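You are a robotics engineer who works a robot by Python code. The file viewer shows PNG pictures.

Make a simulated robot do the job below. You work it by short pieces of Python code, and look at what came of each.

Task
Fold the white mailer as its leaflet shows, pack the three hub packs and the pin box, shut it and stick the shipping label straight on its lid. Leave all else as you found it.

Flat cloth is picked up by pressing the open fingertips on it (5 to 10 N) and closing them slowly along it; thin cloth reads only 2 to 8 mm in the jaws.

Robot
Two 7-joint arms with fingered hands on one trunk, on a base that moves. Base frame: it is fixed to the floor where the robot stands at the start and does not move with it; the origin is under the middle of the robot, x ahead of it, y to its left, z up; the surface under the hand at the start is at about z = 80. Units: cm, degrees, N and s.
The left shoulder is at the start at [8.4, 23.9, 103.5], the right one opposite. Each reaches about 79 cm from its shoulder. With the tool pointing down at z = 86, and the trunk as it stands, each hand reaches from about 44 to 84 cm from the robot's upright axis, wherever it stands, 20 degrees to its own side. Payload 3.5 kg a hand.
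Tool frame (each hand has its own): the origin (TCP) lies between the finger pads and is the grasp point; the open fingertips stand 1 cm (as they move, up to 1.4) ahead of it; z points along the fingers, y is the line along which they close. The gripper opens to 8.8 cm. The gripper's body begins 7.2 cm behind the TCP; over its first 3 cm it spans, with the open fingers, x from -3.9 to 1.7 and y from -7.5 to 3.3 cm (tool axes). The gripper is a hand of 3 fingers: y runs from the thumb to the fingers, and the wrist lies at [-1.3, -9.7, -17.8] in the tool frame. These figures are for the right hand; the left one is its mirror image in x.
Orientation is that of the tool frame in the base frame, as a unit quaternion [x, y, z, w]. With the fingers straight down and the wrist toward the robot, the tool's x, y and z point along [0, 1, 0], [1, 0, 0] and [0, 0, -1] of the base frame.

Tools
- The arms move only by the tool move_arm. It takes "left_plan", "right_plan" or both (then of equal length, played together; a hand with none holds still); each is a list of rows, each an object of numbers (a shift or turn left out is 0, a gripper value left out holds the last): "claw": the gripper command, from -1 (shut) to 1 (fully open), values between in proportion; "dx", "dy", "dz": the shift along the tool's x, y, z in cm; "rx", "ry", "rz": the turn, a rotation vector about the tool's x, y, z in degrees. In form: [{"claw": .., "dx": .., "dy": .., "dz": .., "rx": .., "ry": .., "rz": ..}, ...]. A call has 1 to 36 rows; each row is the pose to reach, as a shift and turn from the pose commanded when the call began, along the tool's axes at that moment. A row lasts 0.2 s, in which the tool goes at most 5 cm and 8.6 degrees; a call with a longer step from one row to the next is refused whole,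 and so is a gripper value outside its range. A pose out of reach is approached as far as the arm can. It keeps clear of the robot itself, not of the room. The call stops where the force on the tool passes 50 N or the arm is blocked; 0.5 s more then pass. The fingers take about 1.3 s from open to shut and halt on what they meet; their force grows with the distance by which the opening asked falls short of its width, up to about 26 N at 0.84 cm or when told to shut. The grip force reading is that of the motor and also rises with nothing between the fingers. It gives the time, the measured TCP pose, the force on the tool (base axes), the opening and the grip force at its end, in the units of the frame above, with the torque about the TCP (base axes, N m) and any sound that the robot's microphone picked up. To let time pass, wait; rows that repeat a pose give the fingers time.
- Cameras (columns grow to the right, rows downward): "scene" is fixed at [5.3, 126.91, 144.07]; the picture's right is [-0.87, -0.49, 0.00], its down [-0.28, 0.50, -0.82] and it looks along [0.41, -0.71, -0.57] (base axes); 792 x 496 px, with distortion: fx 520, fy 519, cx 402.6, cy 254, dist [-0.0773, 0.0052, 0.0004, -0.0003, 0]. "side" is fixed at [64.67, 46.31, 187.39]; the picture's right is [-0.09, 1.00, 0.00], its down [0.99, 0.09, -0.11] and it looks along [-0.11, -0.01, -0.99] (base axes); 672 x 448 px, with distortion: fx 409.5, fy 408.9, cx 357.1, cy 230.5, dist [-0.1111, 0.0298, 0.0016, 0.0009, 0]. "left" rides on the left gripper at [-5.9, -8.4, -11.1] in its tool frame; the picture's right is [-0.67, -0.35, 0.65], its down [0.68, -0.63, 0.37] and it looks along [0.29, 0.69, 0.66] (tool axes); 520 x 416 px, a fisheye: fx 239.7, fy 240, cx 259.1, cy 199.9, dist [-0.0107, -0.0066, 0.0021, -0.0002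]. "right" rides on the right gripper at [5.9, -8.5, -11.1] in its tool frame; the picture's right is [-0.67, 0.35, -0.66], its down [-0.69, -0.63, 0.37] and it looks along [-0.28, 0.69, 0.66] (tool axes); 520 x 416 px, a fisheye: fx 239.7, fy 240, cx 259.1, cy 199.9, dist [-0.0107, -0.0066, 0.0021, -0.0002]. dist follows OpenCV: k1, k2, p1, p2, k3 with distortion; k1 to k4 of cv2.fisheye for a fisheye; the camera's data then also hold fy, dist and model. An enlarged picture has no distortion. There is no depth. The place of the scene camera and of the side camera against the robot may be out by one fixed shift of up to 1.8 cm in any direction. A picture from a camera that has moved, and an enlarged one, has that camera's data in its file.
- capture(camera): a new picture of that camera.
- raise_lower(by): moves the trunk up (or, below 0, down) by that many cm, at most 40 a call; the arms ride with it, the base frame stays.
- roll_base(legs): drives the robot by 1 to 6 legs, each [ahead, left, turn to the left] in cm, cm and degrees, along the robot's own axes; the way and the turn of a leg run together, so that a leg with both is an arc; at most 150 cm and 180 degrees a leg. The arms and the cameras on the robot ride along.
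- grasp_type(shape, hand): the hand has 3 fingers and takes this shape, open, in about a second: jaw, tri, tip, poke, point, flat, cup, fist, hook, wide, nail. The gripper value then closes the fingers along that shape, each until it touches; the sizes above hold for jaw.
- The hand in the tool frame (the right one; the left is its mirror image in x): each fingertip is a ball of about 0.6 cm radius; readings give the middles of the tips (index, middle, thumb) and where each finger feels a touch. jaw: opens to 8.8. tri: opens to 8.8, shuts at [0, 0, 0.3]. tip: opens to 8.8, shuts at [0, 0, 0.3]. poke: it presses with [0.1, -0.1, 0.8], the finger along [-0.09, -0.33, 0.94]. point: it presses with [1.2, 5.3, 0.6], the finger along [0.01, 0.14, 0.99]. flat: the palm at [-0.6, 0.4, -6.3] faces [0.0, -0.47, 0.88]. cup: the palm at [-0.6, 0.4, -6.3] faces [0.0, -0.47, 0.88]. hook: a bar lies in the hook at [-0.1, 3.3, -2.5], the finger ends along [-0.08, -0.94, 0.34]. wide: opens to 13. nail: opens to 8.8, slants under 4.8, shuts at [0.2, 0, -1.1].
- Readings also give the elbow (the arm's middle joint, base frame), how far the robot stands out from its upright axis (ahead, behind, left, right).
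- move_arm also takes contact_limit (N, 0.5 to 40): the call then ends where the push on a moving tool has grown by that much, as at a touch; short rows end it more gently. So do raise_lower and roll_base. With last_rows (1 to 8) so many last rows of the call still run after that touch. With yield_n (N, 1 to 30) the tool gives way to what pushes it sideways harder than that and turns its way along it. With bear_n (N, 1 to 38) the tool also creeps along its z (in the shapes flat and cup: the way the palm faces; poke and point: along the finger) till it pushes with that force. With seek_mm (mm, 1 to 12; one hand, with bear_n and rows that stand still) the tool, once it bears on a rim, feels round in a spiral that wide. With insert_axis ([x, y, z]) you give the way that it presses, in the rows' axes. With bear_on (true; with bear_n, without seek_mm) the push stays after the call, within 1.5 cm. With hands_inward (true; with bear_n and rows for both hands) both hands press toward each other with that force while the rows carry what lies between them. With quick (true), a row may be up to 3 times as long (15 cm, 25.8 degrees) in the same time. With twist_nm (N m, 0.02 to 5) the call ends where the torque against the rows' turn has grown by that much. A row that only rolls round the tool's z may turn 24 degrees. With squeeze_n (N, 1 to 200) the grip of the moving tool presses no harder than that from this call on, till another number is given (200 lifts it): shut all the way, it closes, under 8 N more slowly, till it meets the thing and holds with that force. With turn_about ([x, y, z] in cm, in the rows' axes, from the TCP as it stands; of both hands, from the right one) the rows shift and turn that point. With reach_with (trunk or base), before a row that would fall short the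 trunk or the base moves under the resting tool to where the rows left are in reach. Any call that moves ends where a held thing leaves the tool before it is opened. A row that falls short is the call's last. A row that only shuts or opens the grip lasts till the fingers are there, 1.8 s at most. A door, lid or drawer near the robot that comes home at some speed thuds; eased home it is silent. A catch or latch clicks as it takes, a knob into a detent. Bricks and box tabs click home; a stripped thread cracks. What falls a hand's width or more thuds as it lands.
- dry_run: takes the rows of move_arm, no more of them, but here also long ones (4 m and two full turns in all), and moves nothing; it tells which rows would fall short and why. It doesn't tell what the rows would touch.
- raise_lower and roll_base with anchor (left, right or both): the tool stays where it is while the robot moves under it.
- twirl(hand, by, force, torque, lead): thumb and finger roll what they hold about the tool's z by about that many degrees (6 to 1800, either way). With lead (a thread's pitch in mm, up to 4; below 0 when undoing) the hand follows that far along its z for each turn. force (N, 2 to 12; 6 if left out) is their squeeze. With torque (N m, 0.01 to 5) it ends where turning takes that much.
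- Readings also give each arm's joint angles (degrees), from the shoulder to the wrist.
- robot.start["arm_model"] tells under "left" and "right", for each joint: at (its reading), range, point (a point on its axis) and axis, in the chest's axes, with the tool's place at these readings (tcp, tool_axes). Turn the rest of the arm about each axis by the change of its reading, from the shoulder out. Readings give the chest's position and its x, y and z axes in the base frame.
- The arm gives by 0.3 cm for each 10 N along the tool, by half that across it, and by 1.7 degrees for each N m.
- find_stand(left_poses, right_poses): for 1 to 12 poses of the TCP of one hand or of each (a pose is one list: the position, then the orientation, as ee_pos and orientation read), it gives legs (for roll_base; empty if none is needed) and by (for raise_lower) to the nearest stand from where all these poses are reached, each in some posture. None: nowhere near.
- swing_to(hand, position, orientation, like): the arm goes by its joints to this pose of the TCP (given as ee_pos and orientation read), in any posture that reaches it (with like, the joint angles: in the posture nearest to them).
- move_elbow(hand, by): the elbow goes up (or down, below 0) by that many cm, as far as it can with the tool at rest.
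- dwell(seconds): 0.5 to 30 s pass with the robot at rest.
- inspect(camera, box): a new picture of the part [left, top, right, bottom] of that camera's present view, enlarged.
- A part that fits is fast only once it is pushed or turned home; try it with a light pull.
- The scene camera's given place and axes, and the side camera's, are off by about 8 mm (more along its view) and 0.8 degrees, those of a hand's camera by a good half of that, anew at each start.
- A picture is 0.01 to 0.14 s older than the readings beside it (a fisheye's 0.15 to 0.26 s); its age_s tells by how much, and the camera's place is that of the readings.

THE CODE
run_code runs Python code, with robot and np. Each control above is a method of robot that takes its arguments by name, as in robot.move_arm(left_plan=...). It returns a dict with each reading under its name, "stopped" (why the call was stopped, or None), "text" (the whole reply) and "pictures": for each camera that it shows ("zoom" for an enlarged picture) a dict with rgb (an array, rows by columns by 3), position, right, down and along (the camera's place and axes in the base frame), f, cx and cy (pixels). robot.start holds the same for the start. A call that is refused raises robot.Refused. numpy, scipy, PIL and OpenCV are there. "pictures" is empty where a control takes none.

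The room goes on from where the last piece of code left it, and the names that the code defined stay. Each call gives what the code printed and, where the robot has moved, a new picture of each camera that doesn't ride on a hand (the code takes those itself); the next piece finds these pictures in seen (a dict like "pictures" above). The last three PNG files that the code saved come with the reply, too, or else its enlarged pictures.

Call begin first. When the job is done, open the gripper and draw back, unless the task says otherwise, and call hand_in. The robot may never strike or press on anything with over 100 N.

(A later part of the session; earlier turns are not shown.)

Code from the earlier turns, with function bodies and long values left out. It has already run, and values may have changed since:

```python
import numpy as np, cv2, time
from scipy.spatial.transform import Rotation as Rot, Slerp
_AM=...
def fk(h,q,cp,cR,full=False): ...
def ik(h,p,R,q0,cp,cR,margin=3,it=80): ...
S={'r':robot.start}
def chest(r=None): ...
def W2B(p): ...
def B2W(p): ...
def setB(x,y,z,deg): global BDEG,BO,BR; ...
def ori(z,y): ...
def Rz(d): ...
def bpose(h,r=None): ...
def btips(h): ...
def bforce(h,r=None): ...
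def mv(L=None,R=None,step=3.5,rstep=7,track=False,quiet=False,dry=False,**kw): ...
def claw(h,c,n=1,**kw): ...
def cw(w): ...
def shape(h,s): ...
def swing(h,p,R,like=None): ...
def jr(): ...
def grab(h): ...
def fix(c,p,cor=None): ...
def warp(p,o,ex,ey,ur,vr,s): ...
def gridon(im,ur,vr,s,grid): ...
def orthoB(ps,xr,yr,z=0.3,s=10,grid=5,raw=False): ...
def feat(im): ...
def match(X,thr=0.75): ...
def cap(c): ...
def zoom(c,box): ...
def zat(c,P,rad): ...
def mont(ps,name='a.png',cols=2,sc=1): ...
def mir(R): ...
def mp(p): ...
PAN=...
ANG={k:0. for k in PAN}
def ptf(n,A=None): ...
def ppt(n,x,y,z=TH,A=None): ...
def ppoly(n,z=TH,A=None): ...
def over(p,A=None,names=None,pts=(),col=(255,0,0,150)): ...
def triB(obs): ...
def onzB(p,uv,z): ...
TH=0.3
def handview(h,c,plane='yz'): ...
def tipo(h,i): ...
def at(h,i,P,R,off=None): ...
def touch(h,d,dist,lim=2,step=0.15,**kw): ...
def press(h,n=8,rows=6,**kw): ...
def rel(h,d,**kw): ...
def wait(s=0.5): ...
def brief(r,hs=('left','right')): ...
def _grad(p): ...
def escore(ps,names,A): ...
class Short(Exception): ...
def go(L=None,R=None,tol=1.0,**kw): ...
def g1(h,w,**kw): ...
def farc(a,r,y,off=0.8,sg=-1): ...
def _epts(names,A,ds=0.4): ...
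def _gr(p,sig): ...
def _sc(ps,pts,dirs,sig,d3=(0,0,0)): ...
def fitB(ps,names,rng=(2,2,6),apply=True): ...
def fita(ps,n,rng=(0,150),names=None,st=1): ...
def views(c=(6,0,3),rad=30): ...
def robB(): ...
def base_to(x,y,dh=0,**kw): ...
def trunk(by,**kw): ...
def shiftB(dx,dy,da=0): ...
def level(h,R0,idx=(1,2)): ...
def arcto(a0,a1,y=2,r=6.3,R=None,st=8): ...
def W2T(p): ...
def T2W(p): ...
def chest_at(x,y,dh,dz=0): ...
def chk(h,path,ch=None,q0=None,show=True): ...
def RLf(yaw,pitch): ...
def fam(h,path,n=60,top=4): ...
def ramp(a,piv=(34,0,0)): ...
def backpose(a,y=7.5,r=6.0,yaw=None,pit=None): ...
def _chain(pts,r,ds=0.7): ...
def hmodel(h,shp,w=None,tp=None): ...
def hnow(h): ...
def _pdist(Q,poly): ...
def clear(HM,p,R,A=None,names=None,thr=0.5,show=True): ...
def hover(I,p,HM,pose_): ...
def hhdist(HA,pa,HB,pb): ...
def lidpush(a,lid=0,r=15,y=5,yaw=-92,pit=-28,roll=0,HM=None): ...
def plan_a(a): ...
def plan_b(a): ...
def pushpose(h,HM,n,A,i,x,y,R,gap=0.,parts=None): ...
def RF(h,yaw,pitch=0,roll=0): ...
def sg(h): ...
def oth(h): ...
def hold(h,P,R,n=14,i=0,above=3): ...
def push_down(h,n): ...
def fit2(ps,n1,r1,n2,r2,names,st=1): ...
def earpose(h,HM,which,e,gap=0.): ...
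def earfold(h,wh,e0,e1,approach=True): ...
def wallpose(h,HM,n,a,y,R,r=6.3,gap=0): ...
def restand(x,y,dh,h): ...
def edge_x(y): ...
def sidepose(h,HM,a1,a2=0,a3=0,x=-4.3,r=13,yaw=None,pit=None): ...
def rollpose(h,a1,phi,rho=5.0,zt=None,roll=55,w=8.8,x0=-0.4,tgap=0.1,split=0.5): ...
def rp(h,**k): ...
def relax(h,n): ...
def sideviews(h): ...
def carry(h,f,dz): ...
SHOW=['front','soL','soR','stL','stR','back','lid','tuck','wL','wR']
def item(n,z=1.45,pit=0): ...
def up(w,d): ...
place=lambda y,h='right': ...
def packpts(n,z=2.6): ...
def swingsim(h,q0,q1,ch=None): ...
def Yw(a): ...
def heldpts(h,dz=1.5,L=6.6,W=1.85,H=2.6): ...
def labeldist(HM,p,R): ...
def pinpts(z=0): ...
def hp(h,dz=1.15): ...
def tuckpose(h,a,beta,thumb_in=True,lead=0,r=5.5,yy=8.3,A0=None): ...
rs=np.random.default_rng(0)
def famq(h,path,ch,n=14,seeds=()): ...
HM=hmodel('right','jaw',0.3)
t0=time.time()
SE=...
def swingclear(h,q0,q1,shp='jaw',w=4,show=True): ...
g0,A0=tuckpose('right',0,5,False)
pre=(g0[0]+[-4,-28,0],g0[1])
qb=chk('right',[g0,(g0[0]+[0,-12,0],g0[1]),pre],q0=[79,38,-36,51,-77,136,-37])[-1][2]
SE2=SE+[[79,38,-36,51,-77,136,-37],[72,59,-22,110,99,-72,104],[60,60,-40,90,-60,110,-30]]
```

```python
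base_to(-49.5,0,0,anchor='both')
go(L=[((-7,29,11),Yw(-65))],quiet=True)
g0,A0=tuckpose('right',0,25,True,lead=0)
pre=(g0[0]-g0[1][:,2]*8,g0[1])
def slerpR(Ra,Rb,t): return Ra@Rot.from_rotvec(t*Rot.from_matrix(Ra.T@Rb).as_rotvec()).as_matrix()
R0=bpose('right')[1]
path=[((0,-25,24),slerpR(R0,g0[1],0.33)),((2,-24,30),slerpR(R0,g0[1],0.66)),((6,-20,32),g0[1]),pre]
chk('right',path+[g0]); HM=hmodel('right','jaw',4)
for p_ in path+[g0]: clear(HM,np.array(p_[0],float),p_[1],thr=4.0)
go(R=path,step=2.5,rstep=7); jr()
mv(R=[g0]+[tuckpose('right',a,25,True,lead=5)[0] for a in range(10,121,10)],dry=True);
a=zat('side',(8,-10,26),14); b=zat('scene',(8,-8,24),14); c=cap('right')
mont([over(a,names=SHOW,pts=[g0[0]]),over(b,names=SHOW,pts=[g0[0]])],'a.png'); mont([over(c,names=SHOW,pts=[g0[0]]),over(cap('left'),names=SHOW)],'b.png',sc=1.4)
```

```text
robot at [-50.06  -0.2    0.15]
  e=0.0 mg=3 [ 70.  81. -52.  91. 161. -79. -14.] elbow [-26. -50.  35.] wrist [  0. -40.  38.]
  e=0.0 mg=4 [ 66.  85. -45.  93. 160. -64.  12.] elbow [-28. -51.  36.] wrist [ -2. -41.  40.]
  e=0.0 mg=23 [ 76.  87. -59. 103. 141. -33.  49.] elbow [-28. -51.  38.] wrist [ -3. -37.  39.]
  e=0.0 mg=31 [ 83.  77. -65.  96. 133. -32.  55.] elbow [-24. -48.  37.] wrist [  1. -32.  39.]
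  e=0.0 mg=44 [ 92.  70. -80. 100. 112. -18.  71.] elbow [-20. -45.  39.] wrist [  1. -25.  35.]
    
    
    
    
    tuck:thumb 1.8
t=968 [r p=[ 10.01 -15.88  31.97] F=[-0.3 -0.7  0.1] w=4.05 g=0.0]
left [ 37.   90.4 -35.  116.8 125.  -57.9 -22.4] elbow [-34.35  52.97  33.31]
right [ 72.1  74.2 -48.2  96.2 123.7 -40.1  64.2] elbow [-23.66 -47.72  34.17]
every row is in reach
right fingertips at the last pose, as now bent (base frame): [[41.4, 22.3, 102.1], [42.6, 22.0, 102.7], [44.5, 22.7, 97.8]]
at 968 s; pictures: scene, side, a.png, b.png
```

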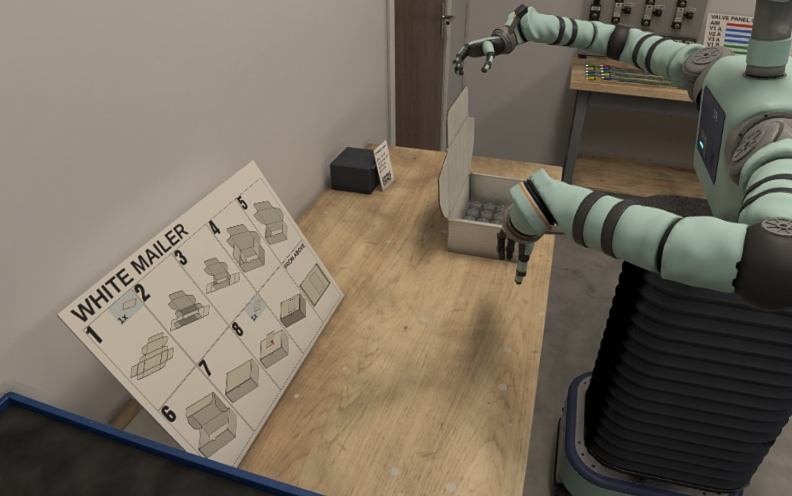

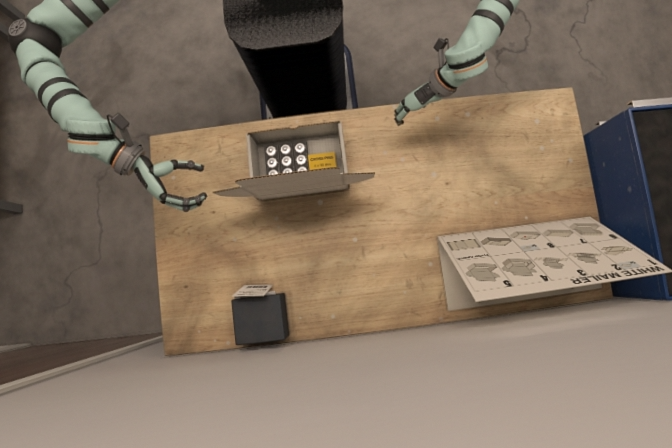

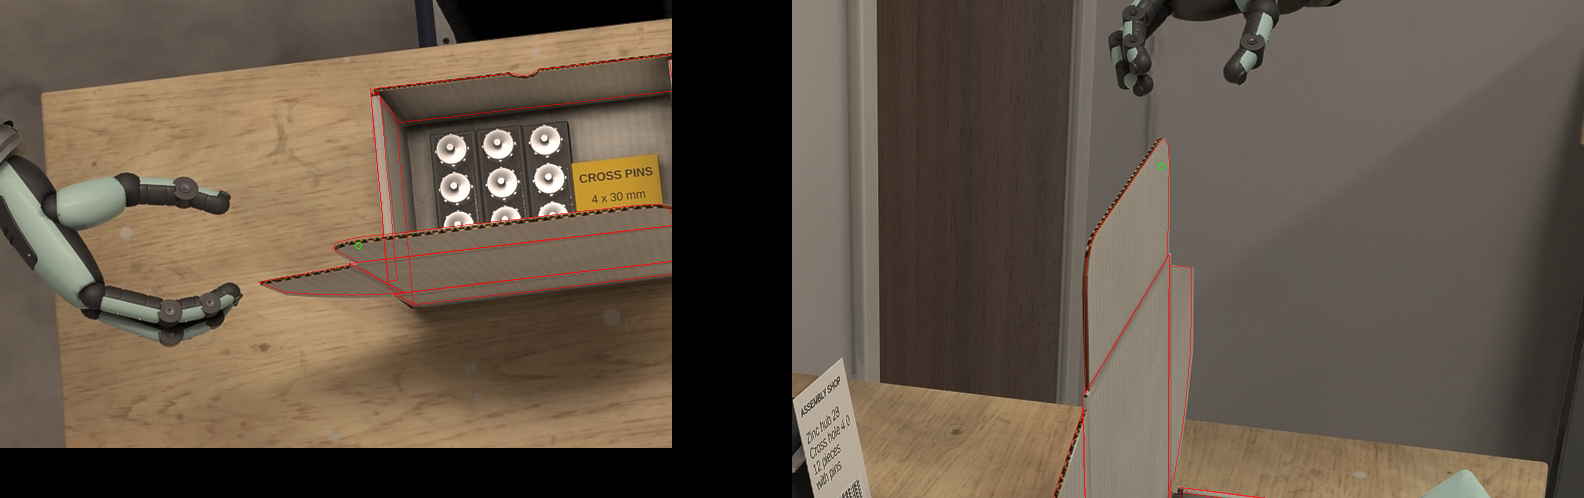

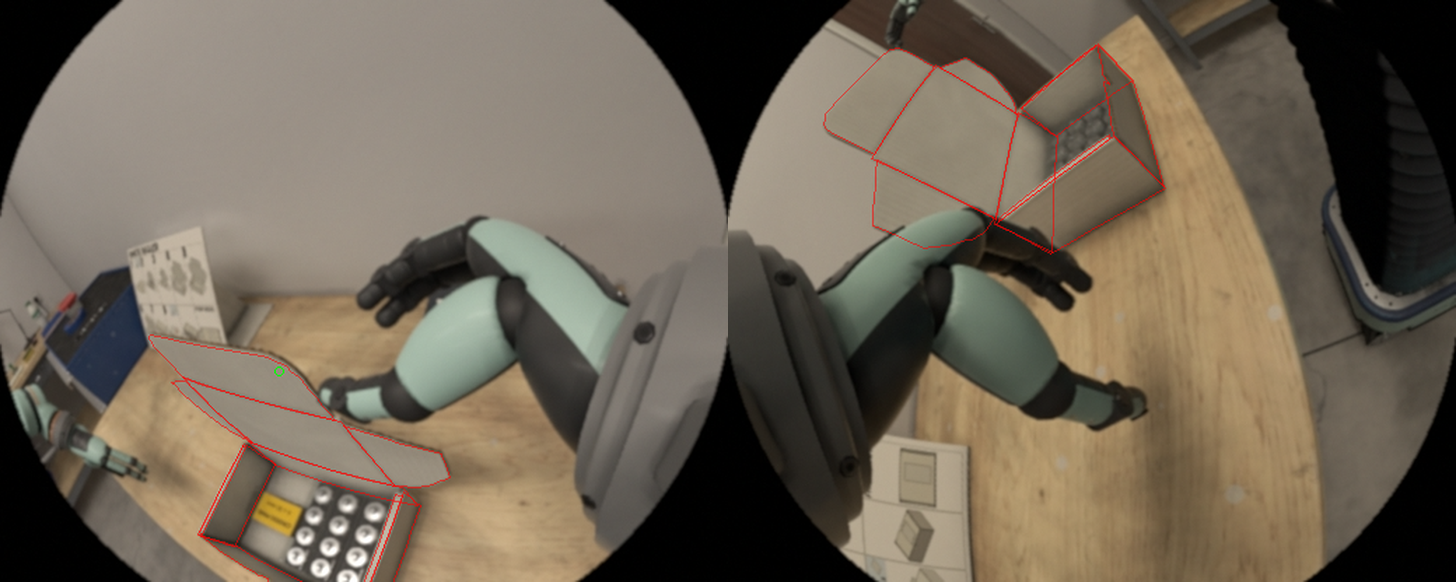

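```python
TP=lambda a,lead=0: tuckpose('right',a,25,True,lead=lead,r=5.3,yy=7.9,A0=ANG0)[0]
ANG0=dict(ANG)
go(R=[TP(1)],step=1.0,contact_limit=3)
r=claw('right',-1,4,squeeze_n=16); brief(r,['right'])
def lidviews(): return [zat('side',(6,0,18),20),zat('scene',(5,0,18),17),cap('left')]
def fitlid(ps,lr,tr):
    fit2(ps,'lid',lr,'tuck',tr,['lid','tuck','wL','wR'],st=2); fit2(ps,'lid',(ANG['lid']-2,ANG['lid']+2),'tuck',(ANG['tuck']-3,ANG['tuck']+3),['lid','tuck','wL','wR'])
    print({k:ANG[k] for k in('back','lid','tuck','wL','wR')})
for a_ in (10,20,30,40):
    go(R=[TP(a_,8)],step=0.5,rstep=3,track=True); print('   M',S['r']['right_moment'])
ps=lidviews(); fitlid(ps,(-10,24),(0,60))
mont([over(ps[0],names=SHOW),over(ps[1],names=SHOW)],'a.png')
```

```text
t=972 [r p=[ 9.41 -8.01 28.01] F=[-0.1 -0.6 -0.1] w=4.05 g=0.1]
t=975 [r p=[ 9.38 -8.03 27.98] F=[-1.1 -0.3  0.1] w=0.00 g=15.5]
  | right_touch: [[0.98, -0.04, 0.36], [-0.85, 0.06, 0.19], [0.18, -0.41, 0.19]]
t=977 [r p=[ 8.68 -8.04 27.93] F=[-0.6  0.6  0.8] w=0.01 g=16.3]
  | right_touch: [[0.56, 0.17, 0.32], [-0.82, -0.01, 0.21], [0.06, -0.2, 0.22]]
   M [0.01, 0.06, -0.04]
t=978 [r p=[ 7.71 -8.04 27.84] F=[-0.6 -1.5  5. ] w=0.00 g=16.2]
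  | right_touch: [[0.71, 0.25, 0.26], [-0.81, -0.11, 0.08], [0.19, -0.16, 0.23]]
   M [0.05, 0.04, -0.03]
t=979 [r p=[ 6.73 -8.14 27.64] F=[ 0.  -0.3  8.2] w=0.00 g=16.4]
  | right_touch: [[0.62, 0.4, 0.32], [-0.62, -0.12, 0.16], [0.2, -0.05, 0.34]]
   M [0.02, 0.03, -0.05]
t=981 [r p=[ 5.87 -8.11 27.49] F=[-1.5 -1.  13.2] w=0.00 g=15.7]
  | right_touch: [[0.6, 0.5, 0.43], [-0.68, 0.02, 0.24], [0.1, 0.06, 0.23]]
   M [0.03, 0.05, 0.01]
{'back': 85.0, 'lid': 9.0, 'tuck': 13.0, 'wL': -1.0, 'wR': 0.0}
at 981 s; pictures: scene, side, a.png
```

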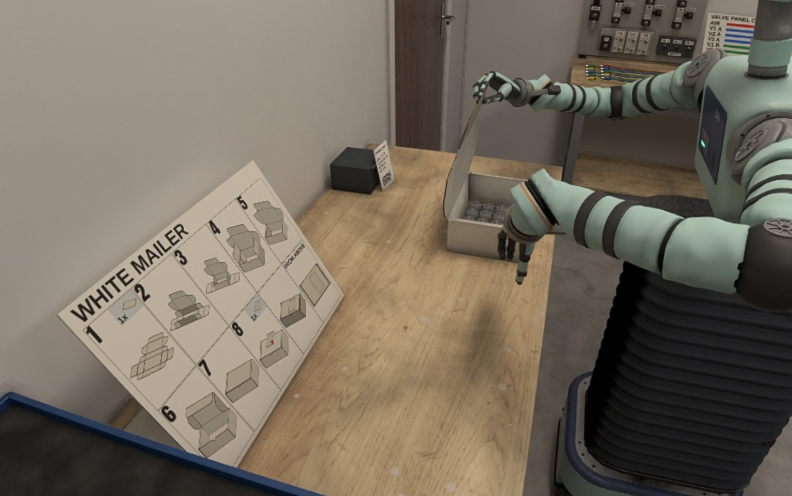

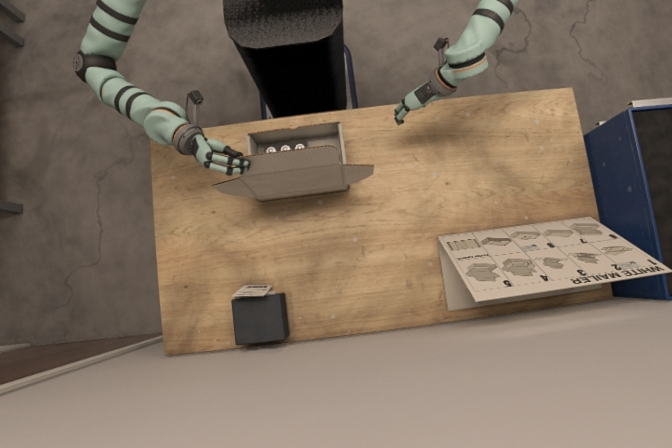

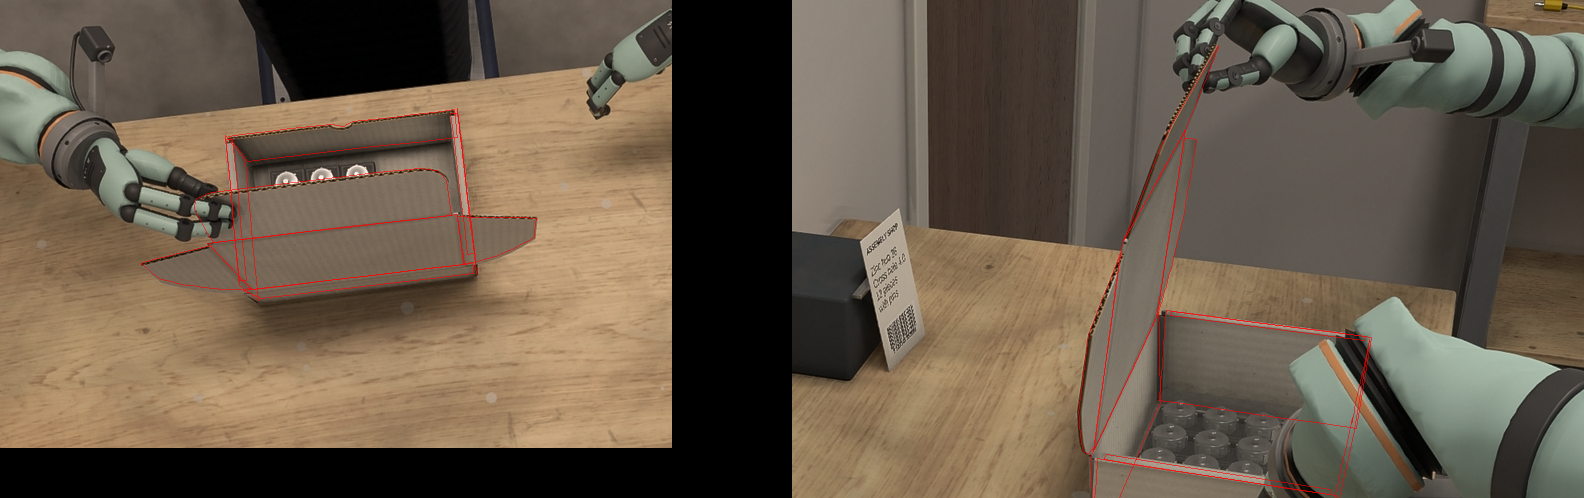

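```python
for a_,ld in ((45,3),(50,0),(55,0),(62,0),(70,0)):
    r=go(R=[TP(a_,ld)],step=0.25,rstep=3,track=True,tol=1.5); print('   M',S['r']['right_moment'])
    if bforce('right')[2]>19: break
ps=lidviews(); fitlid(ps,(-10,24),(0,90))
mont([over(ps[0],names=SHOW),over(ps[1],names=SHOW)],'a.png')
```

```text
t=981 [r p=[ 5.54 -8.23 27.28] F=[-1.5 -1.  16. ] w=0.00 g=16.1]
  | right_touch: [[0.4, 0.56, 0.34], [-0.84, 0.01, 0.16], [0.12, 0.11, 0.18]]
   M [0.05, 0.01, 0.01]
t=982 [r p=[ 5.36 -8.41 26.7 ] F=[-2.4 -3.  11.1] w=0.00 g=16.0]
  | right_touch: [[1.36, 0.63, 0.37], [-0.83, -0.2, 0.12], [0.7, 0.1, 0.2]]
   M [0.05, 0.14, -0.06]
t=983 [r p=[ 4.79 -8.22 26.59] F=[-2.8 -0.9 14.6] w=0.08 g=15.6]
  | right_touch: [[0.63, 0.71, 0.4], [-0.72, 0.03, 0.09], [0.57, 0.3, 0.04]]
   M [-0.02, 0.03, 0.06]
t=984 [r p=[ 4.31 -8.11 26.01] F=[-3.2 -2.2 17.1] w=0.08 g=15.8]
  | right_touch: [[0.6, 0.66, 0.38], [-0.66, 0.05, 0.2], [0.66, 0.51, 0.06]]
   M [-0.05, 0.01, 0.04]
t=985 [r p=[ 4.18 -8.17 25.38] F=[-3.6 -3.1 15.6] w=0.08 g=15.4]
  | right_touch: [[0.62, 0.77, 0.41], [-0.77, 0.23, 0.24], [0.72, 0.56, 0.06]]
   M [0.06, -0.13, -0.03]
{'back': 85.0, 'lid': 10.0, 'tuck': 37.0, 'wL': -1.0, 'wR': 0.0}
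at 985 s; pictures: scene, side, a.png
```

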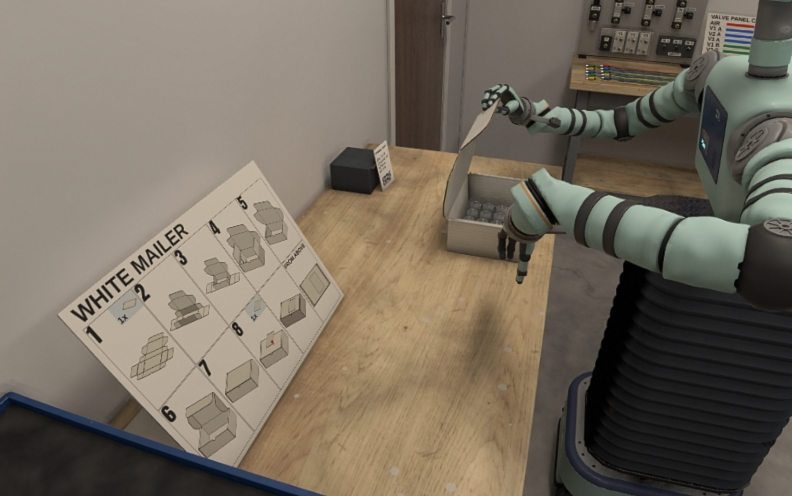

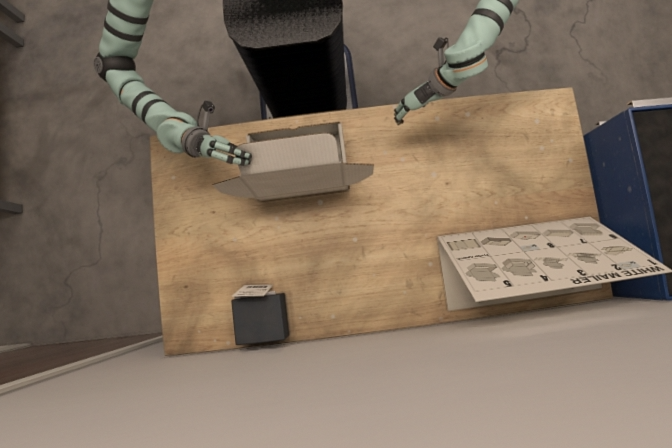

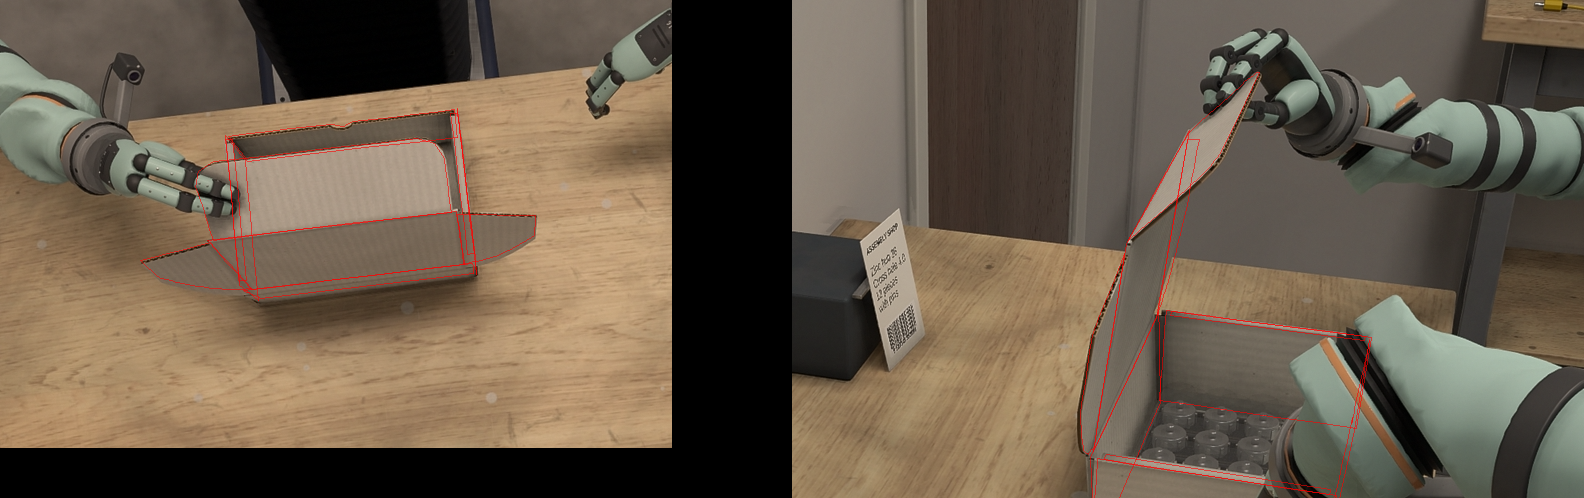

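```python
r=claw('right',-1,2,squeeze_n=26); brief(r,['right'])
def onpanel(n,P): Rp,t=ptf(n); return (np.asarray(P)-t)@Rp
print(onpanel('tuck',btips('right'))-[30.3,0,0])
p,R=bpose('right'); F0=onpanel('tuck',p+R@[0,0,0.3]); print(F0-[30.3,0,0])
def TP2(a,lid,lead):
    A={**ANG,'tuck':a,'lid':lid}; w_=tuckpose('right',a,25,True,lead=lead,A0=A)[0]
    return (ppt('tuck',F0[0],F0[1],F0[2],A)-w_[1]@[0,0,0.3],w_[1])
for a_,ld in ((48,18),(58,12),(70,8)):
    r=go(R=[TP2(a_,10,ld)],step=0.25,rstep=3,track=True,tol=1.5); print('   M',S['r']['right_moment'])
    if bforce('right')[2]>24: break
ps=lidviews(); fitlid(ps,(-10,24),(30,90)); print(onpanel('tuck',btips('right'))-[30.3,0,0])
mont([over(ps[0],names=SHOW),over(ps[1],names=SHOW)],'a.png')
```

```text
t=986 [r p=[ 4.2  -8.22 25.36] F=[-3.1 -4.6 13.4] w=0.01 g=26.4]
  | right_touch: [[0.74, 0.77, 0.43], [-0.49, 0.26, 0.34], [0.91, 0.6, 0.03]]
[[ 4.53 -7.5  -0.3 ]
 [ 3.52 -8.19 -0.34]
 [ 4.84 -7.85  0.56]]
[ 3.75 -7.94  0.43]
t=987 [r p=[ 3.44 -8.22 25.01] F=[-2.4 -2.  11.3] w=0.01 g=26.1]
  | right_touch: [[0.67, 0.74, 0.41], [-0.97, 0.11, 0.19], [0.77, 0.66, -0.13]]
   M [0.05, -0.09, 0.06]
t=988 [r p=[ 3.12 -8.14 24.49] F=[-2.6 -2.5 14.4] w=0.01 g=26.7]
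  | right_touch: [[0.6, 0.76, 0.48], [-1.1, 0.28, 0.34], [0.69, 0.62, -0.12]]
   M [0.11, -0.21, -0.01]
t=989 [r p=[ 2.92 -8.09 23.77] F=[-2.7 -2.7 14.1] w=0.01 g=25.9]
  | right_touch: [[0.46, 0.82, 0.48], [-1.05, 0.38, 0.33], [0.65, 0.57, -0.05]]
   M [0.12, -0.19, -0.02]
{'back': 85.0, 'lid': 11.0, 'tuck': 61.0, 'wL': -1.0, 'wR': 0.0}
[[ 4.55 -7.35 -0.28]
 [ 3.22 -8.16 -0.24]
 [ 4.71 -7.89  0.67]]
at 989 s; pictures: scene, side, a.png
```

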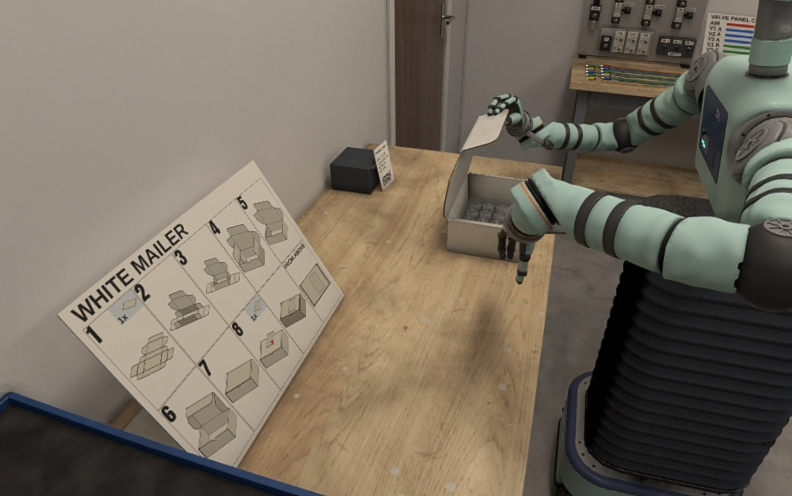

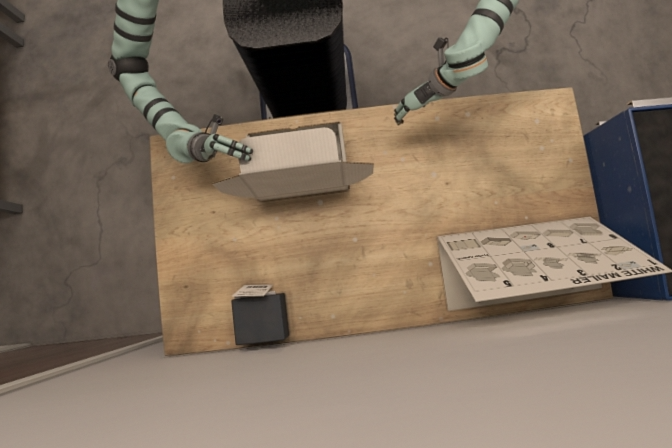

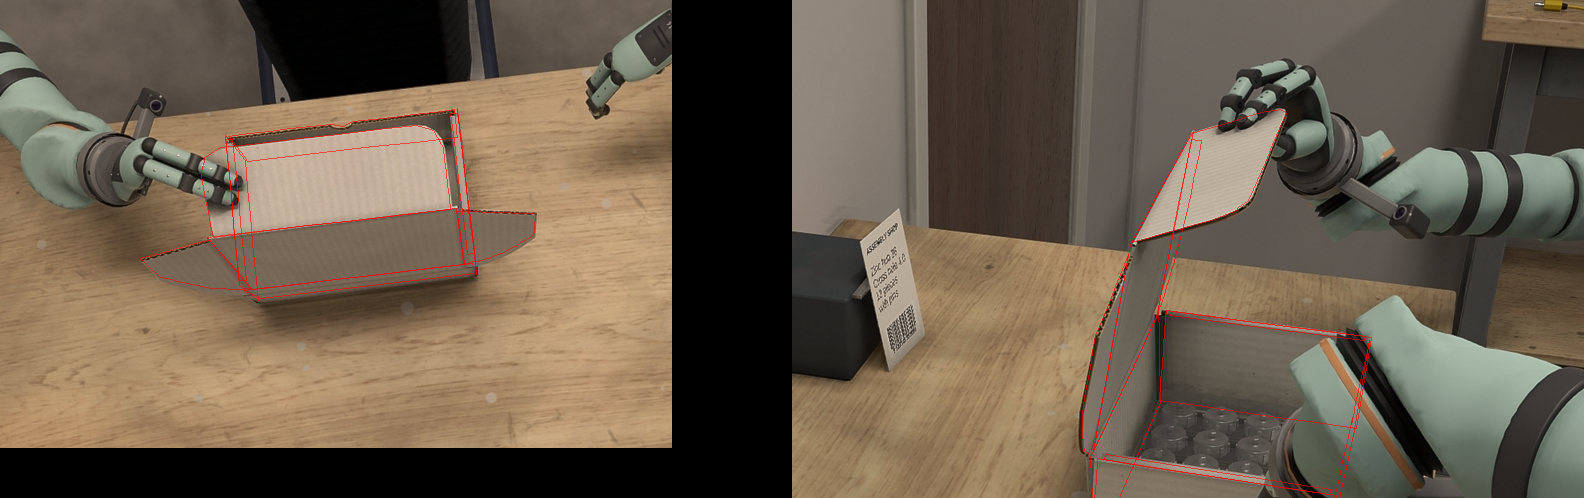

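```python
r=claw('right',-1,2,squeeze_n=14); brief(r,['right'])
p,R=bpose('right'); F0=onpanel('tuck',p+R@[0,0,0.3]); print(F0-[30.3,0,0])
for a_,l_,ld in ((72,10,8),(84,8,4),(96,6,0),(106,4,0)):
    r=go(R=[TP2(a_,l_,ld)],step=0.25,rstep=3,track=True,tol=1.5); print('   M',S['r']['right_moment'])
    if bforce('right')[2]>24: break
ps=lidviews(); fitlid(ps,(-10,24),(60,120)); print(onpanel('tuck',btips('right'))-[30.3,0,0]); jr()
clear(hnow('right'),*bpose('right'),thr=3)
mont([over(ps[0],names=SHOW),over(ps[1],names=SHOW)],'a.png')
```

```text
t=990 [r p=[ 2.98 -8.16 23.47] F=[-1.6 -4.7  6.1] w=0.01 g=14.7]
  | right_touch: [[1.14, 0.5, 0.37], [-0.85, 0.29, 0.34], [0.77, 0.2, 0.12]]
[ 3.67 -7.89  0.87]
t=991 [r p=[ 2.94 -8.23 23.01] F=[-0.3 -3.4  6. ] w=0.06 g=14.3]
  | right_touch: [[1.1, 0.36, 0.45], [-0.91, 0.34, 0.4], [0.83, 0.04, 0.14]]
   M [0.06, -0.01, 0.0]
t=992 [r p=[ 3.55 -8.4  22.02] F=[-1.2 -3.4  7.6] w=0.05 g=14.2]
  | right_touch: [[1.09, 0.39, 0.39], [-0.91, 0.57, 0.41], [0.85, -0.12, 0.05]]
   M [0.04, -0.08, -0.03]
t=993 [r p=[ 4.26 -8.26 21.64] F=[-0.7 -4.4  7.2] w=0.06 g=14.4]
  | right_touch: [[1.1, 0.17, 0.38], [-0.84, 0.49, 0.38], [0.84, 0.07, 0.13]]
   M [0.1, -0.08, -0.02]
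t=995 [r p=[ 4.92 -8.2  21.18] F=[-1.1 -4.8  7.3] w=0.12 g=13.5]
  | right_touch: [[1.13, 0.11, 0.4], [-0.99, 0.53, 0.41], [0.75, -0.05, 0.01]]
   M [0.02, -0.1, 0.01]
{'back': 85.0, 'lid': 4.0, 'tuck': 113.0, 'wL': -1.0, 'wR': 0.0}
[[ 4.76 -7.4  -0.35]
 [ 2.78 -8.31 -0.48]
 [ 4.57 -7.78  0.68]]
left [ 37.2  90.  -35.2 116.4 124.9 -58.1 -22.4] elbow [-34.49  53.03  33.21]
right [ 39.3  31.8 -28.   77.3 -18.6  71.   22.8] elbow [-24.97 -36.31  11.58]
    lid:middle 2.1, tuck:index -0.2, soR:cam 2.7, stR:cam 2.8, wR:ring 2.7
at 995 s; pictures: scene, side, a.png
```

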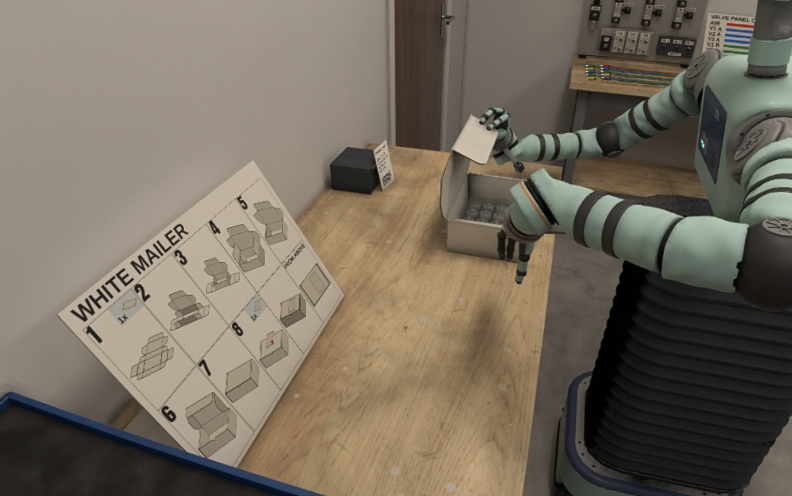

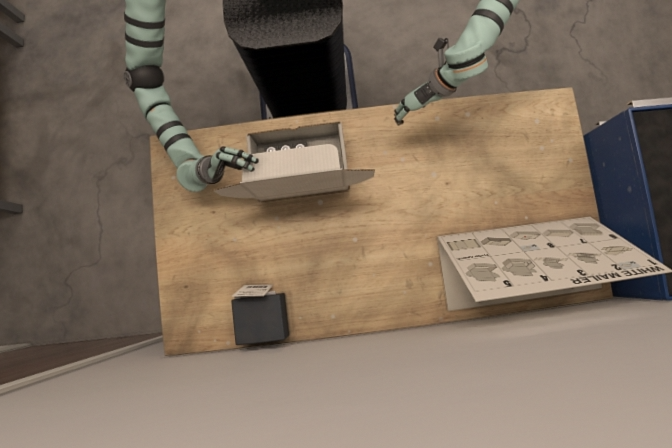

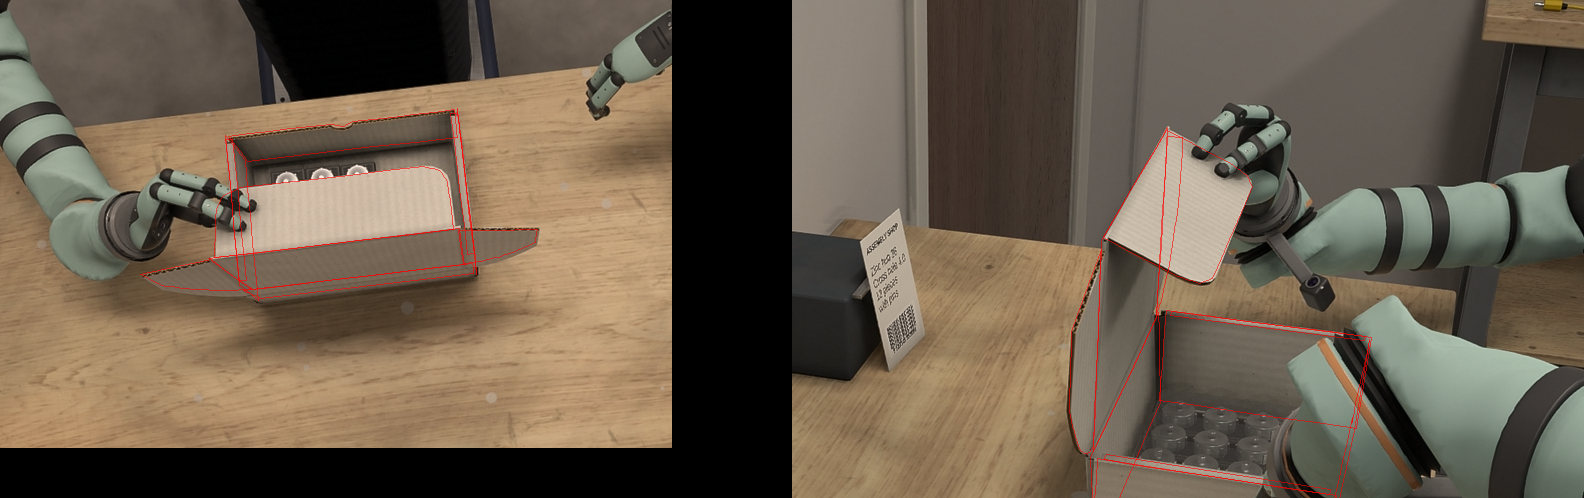

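```python
go(R=[TP2(96,3,0),TP2(84,3,0)],step=0.3,rstep=3,track=True,tol=1.5)
r=claw('right',cw(3.5),2); brief(r,['right'])
p,R=bpose('right')
go(R=[(p+[0,-4,0.3],R),(p+[-1,-12,0.5],R)],step=1.0,contact_limit=4); jr()
ps=lidviews(); fitlid(ps,(-10,24),(60,120))
mont([over(ps[0],names=SHOW),over(ps[1],names=SHOW)],'a.png')
```

```text
t=997 [r p=[ 4.89 -8.13 22.42] F=[ 0.4 -2.2  5. ] w=0.14 g=13.9]
  | right_touch: [[1.06, 0.12, 0.33], [-1.11, 0.46, 0.41], [0.68, -0.11, 0.1]]
t=999 [r p=[ 4.92 -8.11 22.42] F=[-0.1 -0.6  0.4] w=3.57 g=0.1]
  | right_touch: [[0.66, 2.03, 0.3], -, -]
t=1005 [r p=[  3.87 -20.03  22.94] F=[-0.3  0.4 -0.5] w=3.45 g=0.0]
left [ 37.1  90.1 -35.2 116.5 124.9 -58.  -22.4] elbow [-34.52  53.    33.24]
right [ 28.   51.7 -21.8  91.9  -2.7  55.2  48. ] elbow [-30.99 -46.06  15.38]
{'back': 85.0, 'lid': 0.0, 'tuck': 75.0, 'wL': -1.0, 'wR': 0.0}
at 1005 s; pictures: scene, side, a.png
```

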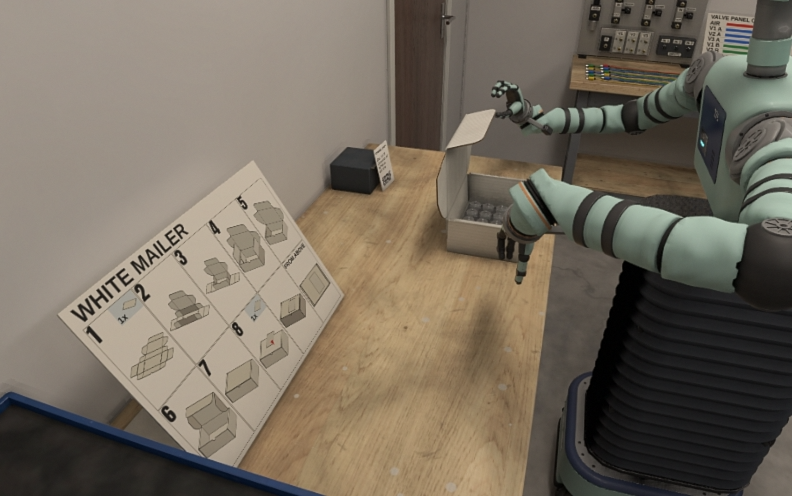

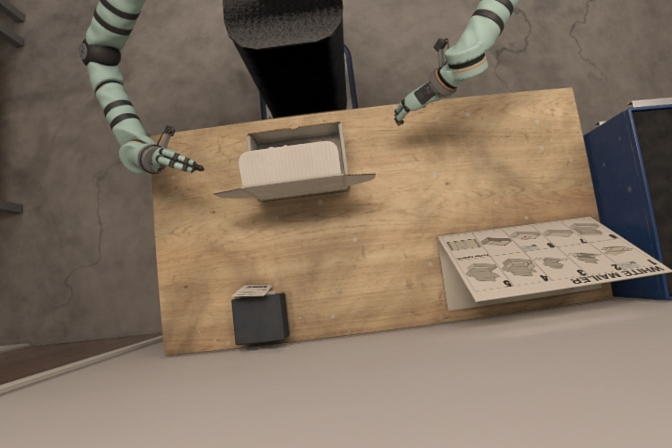

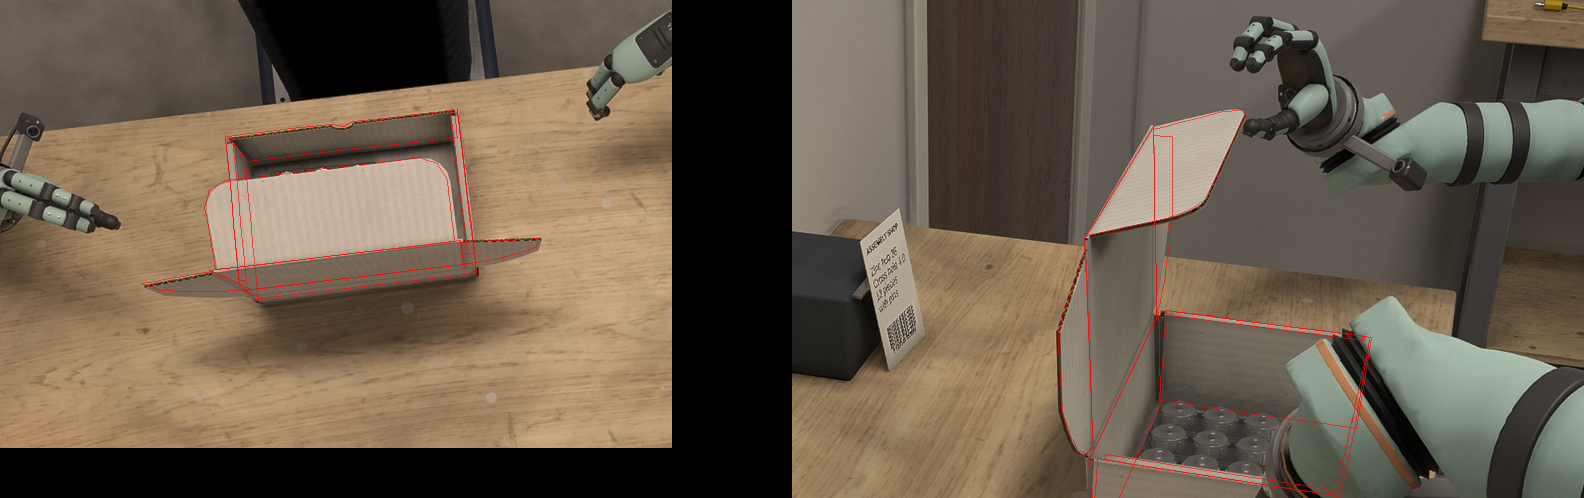

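```python
def wingpose(h,a,lid=None,r=4.4,hh=4.7,gap=0.,HM=None,yaw=None,roll=45):
    s=sg(h); n='w'+h[0].upper(); A={**ANG,n:a}
    if lid is not None: A['lid']=lid
    yaw=np.interp(a,[0,60,125],[-100,-92,-80]) if yaw is None else yaw
    R=RF(h,yaw,0,-roll); HM=HM or hmodel(h,'poke')
    Rp,t=ptf(n,A); tip=np.array([-0.25*s,0.1,0.2]); p=ppt(n,15.4+hh,s*(10.65+r),-0.5,A)-R@tip
    X0=(HM[0][:,:3]@R.T+p-t)@Rp
    for d in np.arange(0,8,0.04):
        dist,ins,dz=_pdist(X0-[0,0,d],PAN[n][3])
        if (dist-HM[0][:,3]).min()>=0 and not (ins&(dz>0)).any(): break
    return (p-Rp[:,2]*(d+gap),R),A,d
h='right'; HMp=hmodel(h,'poke'); pth=[]
for a_ in (0,15,30,50,70,90,110,128):
    w_,A,d=wingpose(h,a_); pth.append(w_); print(a_,w_[0].round(1),'d',round(d,2),end=''); clear(HMp,w_[0],w_[1],A,thr=2.5)
chk('right',[(pth[0][0]+[2,-8,1],pth[0][1])]+pth)
Rh=RF('left',-85); HMl=hmodel('left','poke'); wh=(np.array([-4.4,5.6,0.85])-Rh@[-0.25,0.1,0.2],Rh)
chk('left',[up(wh,10),wh]); 
for lid in (0,12): clear(HMl,*wh,{**ANG,'lid':lid},thr=4)
print(hhdist(HMl,wh,HMp,pth[-1]))
```

```text
0 [ 10.9 -15.2  12.5] d 1.24    wR:index 0.0
15 [  8.9 -15.4  12.7] d 0.4    wR:index 0.0
30 [  7.4 -15.   12.8] d 0.08    wR:index 0.0
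50 [  6.1 -14.2  12.9] d 0.08    wR:index 0.0
70 [  5.1 -13.1  13. ] d 0.08    wR:index 0.0
90 [  4.6 -11.6  13. ] d 0.04    wR:index -0.0
110 [  4.5 -10.2  13. ] d 0.24    wR:middle 0.0
128 [ 4.7 -9.2 13. ] d 0.6    lid:middle 2.2, wR:middle 0.0
  e=3.0 mg=3 [ 80.  36. -66.   5. -63. 132.  18.] elbow [-13. -32.  28.] wrist [ 13. -42.  22.]
  e=0.2 mg=3 [ 80.  28. -64.   5. -63. 127.  20.] elbow [-13. -28.  26.] wrist [ 14. -34.  18.]
  e=1.7 mg=3 [ 79.  28. -56.   5. -73. 131.  20.] elbow [-13. -28.  26.] wrist [ 14. -35.  18.]
  e=3.0 mg=3 [ 78.  27. -39.   5. -91. 134.  20.] elbow [-13. -28.  26.] wrist [ 14. -35.  17.]
  e=4.3 mg=3 [  77.   25.  -20.    5. -111.  135.   22.] elbow [-13. -28.  26.] wrist [ 14. -34.  17.]
  e=5.4 mg=3 [  77.   24.  -10.    5. -120.  135.   25.] elbow [-13. -28.  26.] wrist [ 14. -33.  16.]
  e=6.3 mg=3 [  77.   22.   -7.    5. -120.  132.   30.] elbow [-13. -27.  26.] wrist [ 14. -31.  16.]
  e=6.9 mg=3 [  77.   21.   -6.    5. -118.  128.   36.] elbow [-13. -26.  26.] wrist [ 14. -30.  15.]
  e=7.1 mg=3 [  77.   20.   -6.    5. -116.  125.   40.] elbow [-13. -26.  26.] wrist [ 14. -29.  15.]
  e=0.0 mg=37 [ 66.  50. -53. 107. 110. -75.  -1.] elbow [-18.  40.  25.] wrist [-4. 15. 29.]
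  e=0.0 mg=44 [ 56.  44. -55. 100.  99. -68. -11.] elbow [-20.  39.  20.] wrist [-4. 15. 19.]
    base:index 0.0, front:thumb 1.6, feL:thumb 1.0, soL:thumb 1.4, stL:palm 1.6, siL:thumb 0.7, table:index 0.3
    base:index 0.0, front:thumb 1.6, tuck:wrist 3.9, feL:thumb 1.0, soL:thumb 1.4, stL:palm 1.6, siL:thumb 0.7, table:index 0.3
(13.8, np.str_('middle'), np.str_('index'))
at 1005 s; pictures: none, as the robot has not moved
```

```python
def wingpose(h,a,lid=None,r=4.4,hh=4.7,gap=0.,HM=None,psi=None,roll=50):
    s=sg(h); n='w'+h[0].upper(); A={**ANG,n:a}
    if lid is not None: A['lid']=lid
    psi=np.interp(a,[0,50,125],[-5,0,8]) if psi is None else psi
    R=Rz(psi*s)@RF(h,-88,0,-roll); HM=HM or hmodel(h,'poke')
    Rp,t=ptf(n,A); tip=np.array([-0.25*s,0.1,0.2]); p=ppt(n,15.4+hh,s*(10.65+r),-0.5,A)-R@tip
    X0=(HM[0][:,:3]@R.T+p-t)@Rp
    for d in np.arange(0,8,0.04):
        dist,ins,dz=_pdist(X0-[0,0,d],PAN[n][3])
        if (dist-HM[0][:,3]).min()>=0 and not (ins&(dz>0)).any(): break
    return (p-Rp[:,2]*(d+gap),R),A,d
pth=[]
for a_ in (0,15,30,50,70,90,110,128):
    w_,A,d=wingpose(h,a_); pth.append(w_); print(a_,w_[0].round(1),'d',round(d,2),end=''); clear(HMp,w_[0],w_[1],A,thr=2.5)
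ch=chest_at(-43.5,-3,0)
app=[((3,-24,17),RF(h,-88,0,-55)),((9,-23,14),pth[0][1]),(pth[0][0]+[1.2,-6,0.5],pth[0][1]),(pth[0][0]+[1.0,0,0],pth[0][1])]
chk('right',[bpose('right')]+app+pth,ch); print()
chk('left',[bpose('left'),up(wh,10),wh],ch); 
```

```text
0 [ 10.1 -15.3  12.5] d 0.48    wR:index 0.0
15 [  8.6 -15.3  12.6] d 0.08    wR:index 0.0
30 [  7.4 -15.   12.7] d 0.08    wR:index 0.0
50 [  6.1 -14.3  12.9] d 0.08    wR:index 0.0
70 [  5.1 -13.1  12.9] d 0.08    wR:index 0.0
90 [  4.6 -11.6  13. ] d 0.04    wR:index -0.0
110 [  4.6 -10.   13. ] d 0.04    wR:index 0.0
128 [ 5.1 -8.7 12.9] d 0.04    lid:middle 2.3, wR:index 0.0
  e=0.0 mg=36 [ 17.  52. -19. 108.   0.  46.  45.] elbow [-29. -49.  14.] wrist [ -4. -37.  14.]
  e=0.0 mg=54 [ 41.  71. -42.  90. -29.  78.  57.] elbow [-23. -53.  25.] wrist [  4. -44.  19.]
  e=0.0 mg=65 [ 56.  59. -51.  67. -43.  92.  54.] elbow [-16. -48.  24.] wrist [ 12. -43.  18.]
  e=0.0 mg=56 [ 60.  53. -53.  58. -45.  95.  52.] elbow [-14. -45.  23.] wrist [ 14. -41.  17.]
  e=0.0 mg=62 [ 59.  49. -52.  64. -44.  83.  58.] elbow [-13. -44.  22.] wrist [ 14. -35.  16.]
  e=0.0 mg=66 [ 58.  50. -52.  68. -43.  81.  60.] elbow [-14. -44.  22.] wrist [ 13. -35.  16.]
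  e=0.0 mg=69 [ 54.  53. -50.  75. -41.  75.  62.] elbow [-15. -46.  22.] wrist [ 11. -35.  17.]
  e=0.0 mg=63 [ 52.  55. -49.  81. -39.  70.  65.] elbow [-16. -47.  22.] wrist [  9. -35.  17.]
  e=0.0 mg=57 [ 49.  57. -48.  87. -38.  63.  68.] elbow [-18. -48.  21.] wrist [  7. -34.  17.]
  e=0.0 mg=51 [ 47.  58. -47.  93. -37.  56.  71.] elbow [-18. -49.  21.] wrist [  5. -33.  17.]
  e=0.0 mg=47 [ 46.  58. -47.  97. -36.  49.  74.] elbow [-19. -49.  21.] wrist [  4. -31.  17.]
  e=0.0 mg=45 [ 46.  57. -48.  99. -36.  43.  77.] elbow [-19. -48.  20.] wrist [  3. -30.  17.]
  e=0.0 mg=45 [ 47.  55. -49.  99. -36.  39.  79.] elbow [-18. -48.  20.] wrist [  3. -29.  17.]

  e=0.0 mg=19 [ 17. 109. -28. 125. 139. -40. -46.] elbow [-33.  50.  42.] wrist [-10.  38.  29.]
  e=0.0 mg=20 [ 58.  58. -48. 124. 106. -75.   6.] elbow [-15.  41.  25.] wrist [-4. 15. 29.]
  e=0.0 mg=27 [ 46.  52. -51. 117.  93. -69.  -5.] elbow [-18.  40.  19.] wrist [-4. 15. 19.]
at 1005 s; pictures: none, as the robot has not moved
```

```python
shape('left','poke'); shape('right','poke'); print(S['r']['left_fingertips'],S['r']['right_fingertips'])
go(L=[((-5,20,12),Rh),up(wh,11)],R=[((3,-22,20),bpose('right')[1]),app[0]],step=2.5,quiet=True)
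base_to(-43.5,-3,0,anchor='both'); jr()
HMl=hnow('left'); HMp=hnow('right')
hold('left',(-4.4,5.5,0.85),Rh,n=15,above=4)
go(R=app[1:3],step=2.5,quiet=True); go(R=app[3:],step=1,contact_limit=3); jr()
ps=[zat('side',(5,-8,12),18),zat('scene',(5,-8,12),16),cap('right')]
mont([hover(over(ps[0],names=SHOW),ps[0],HMp,bpose('right')),over(ps[2],names=SHOW)],'a.png')
```

```text
[[-0.28, -0.01, 0.28], [0.78, -0.29, -4.05], [-0.52, -0.27, -3.36]] [[0.12, 0.61, 0.45], [-0.81, -0.15, -3.79], [1.03, 0.22, -3.21]]
robot at [-42.85  -3.04  -0.15]
left [ 62.5  61.3 -51.8 125.2 107.4 -71.2   6.6] elbow [-14.81  41.79  27.32]
right [ 40.3  71.2 -40.6  90.4 -29.9  77.7  58. ] elbow [-22.67 -52.98  25.16]
hold left F [ 1.7 -2.4 13.2] tip [-4.28  5.22  1.06]
t=1026 [r p=[ 10.98 -15.34  12.51] F=[ 0.2 -0.2 -0.1] w=0.03 g=0.0]
  | left_touch: [[-0.59, -0.79, 0.5], -, -]
left [ 50.   54.  -56.8 117.7  91.9 -63.5  -4.1] elbow [-17.19  40.77  20.41]
right [ 58.4  49.9 -51.4  66.3 -43.7  82.6  59.5] elbow [-13.26 -43.86  22.34]
at 1026 s; pictures: scene, side, a.png
```

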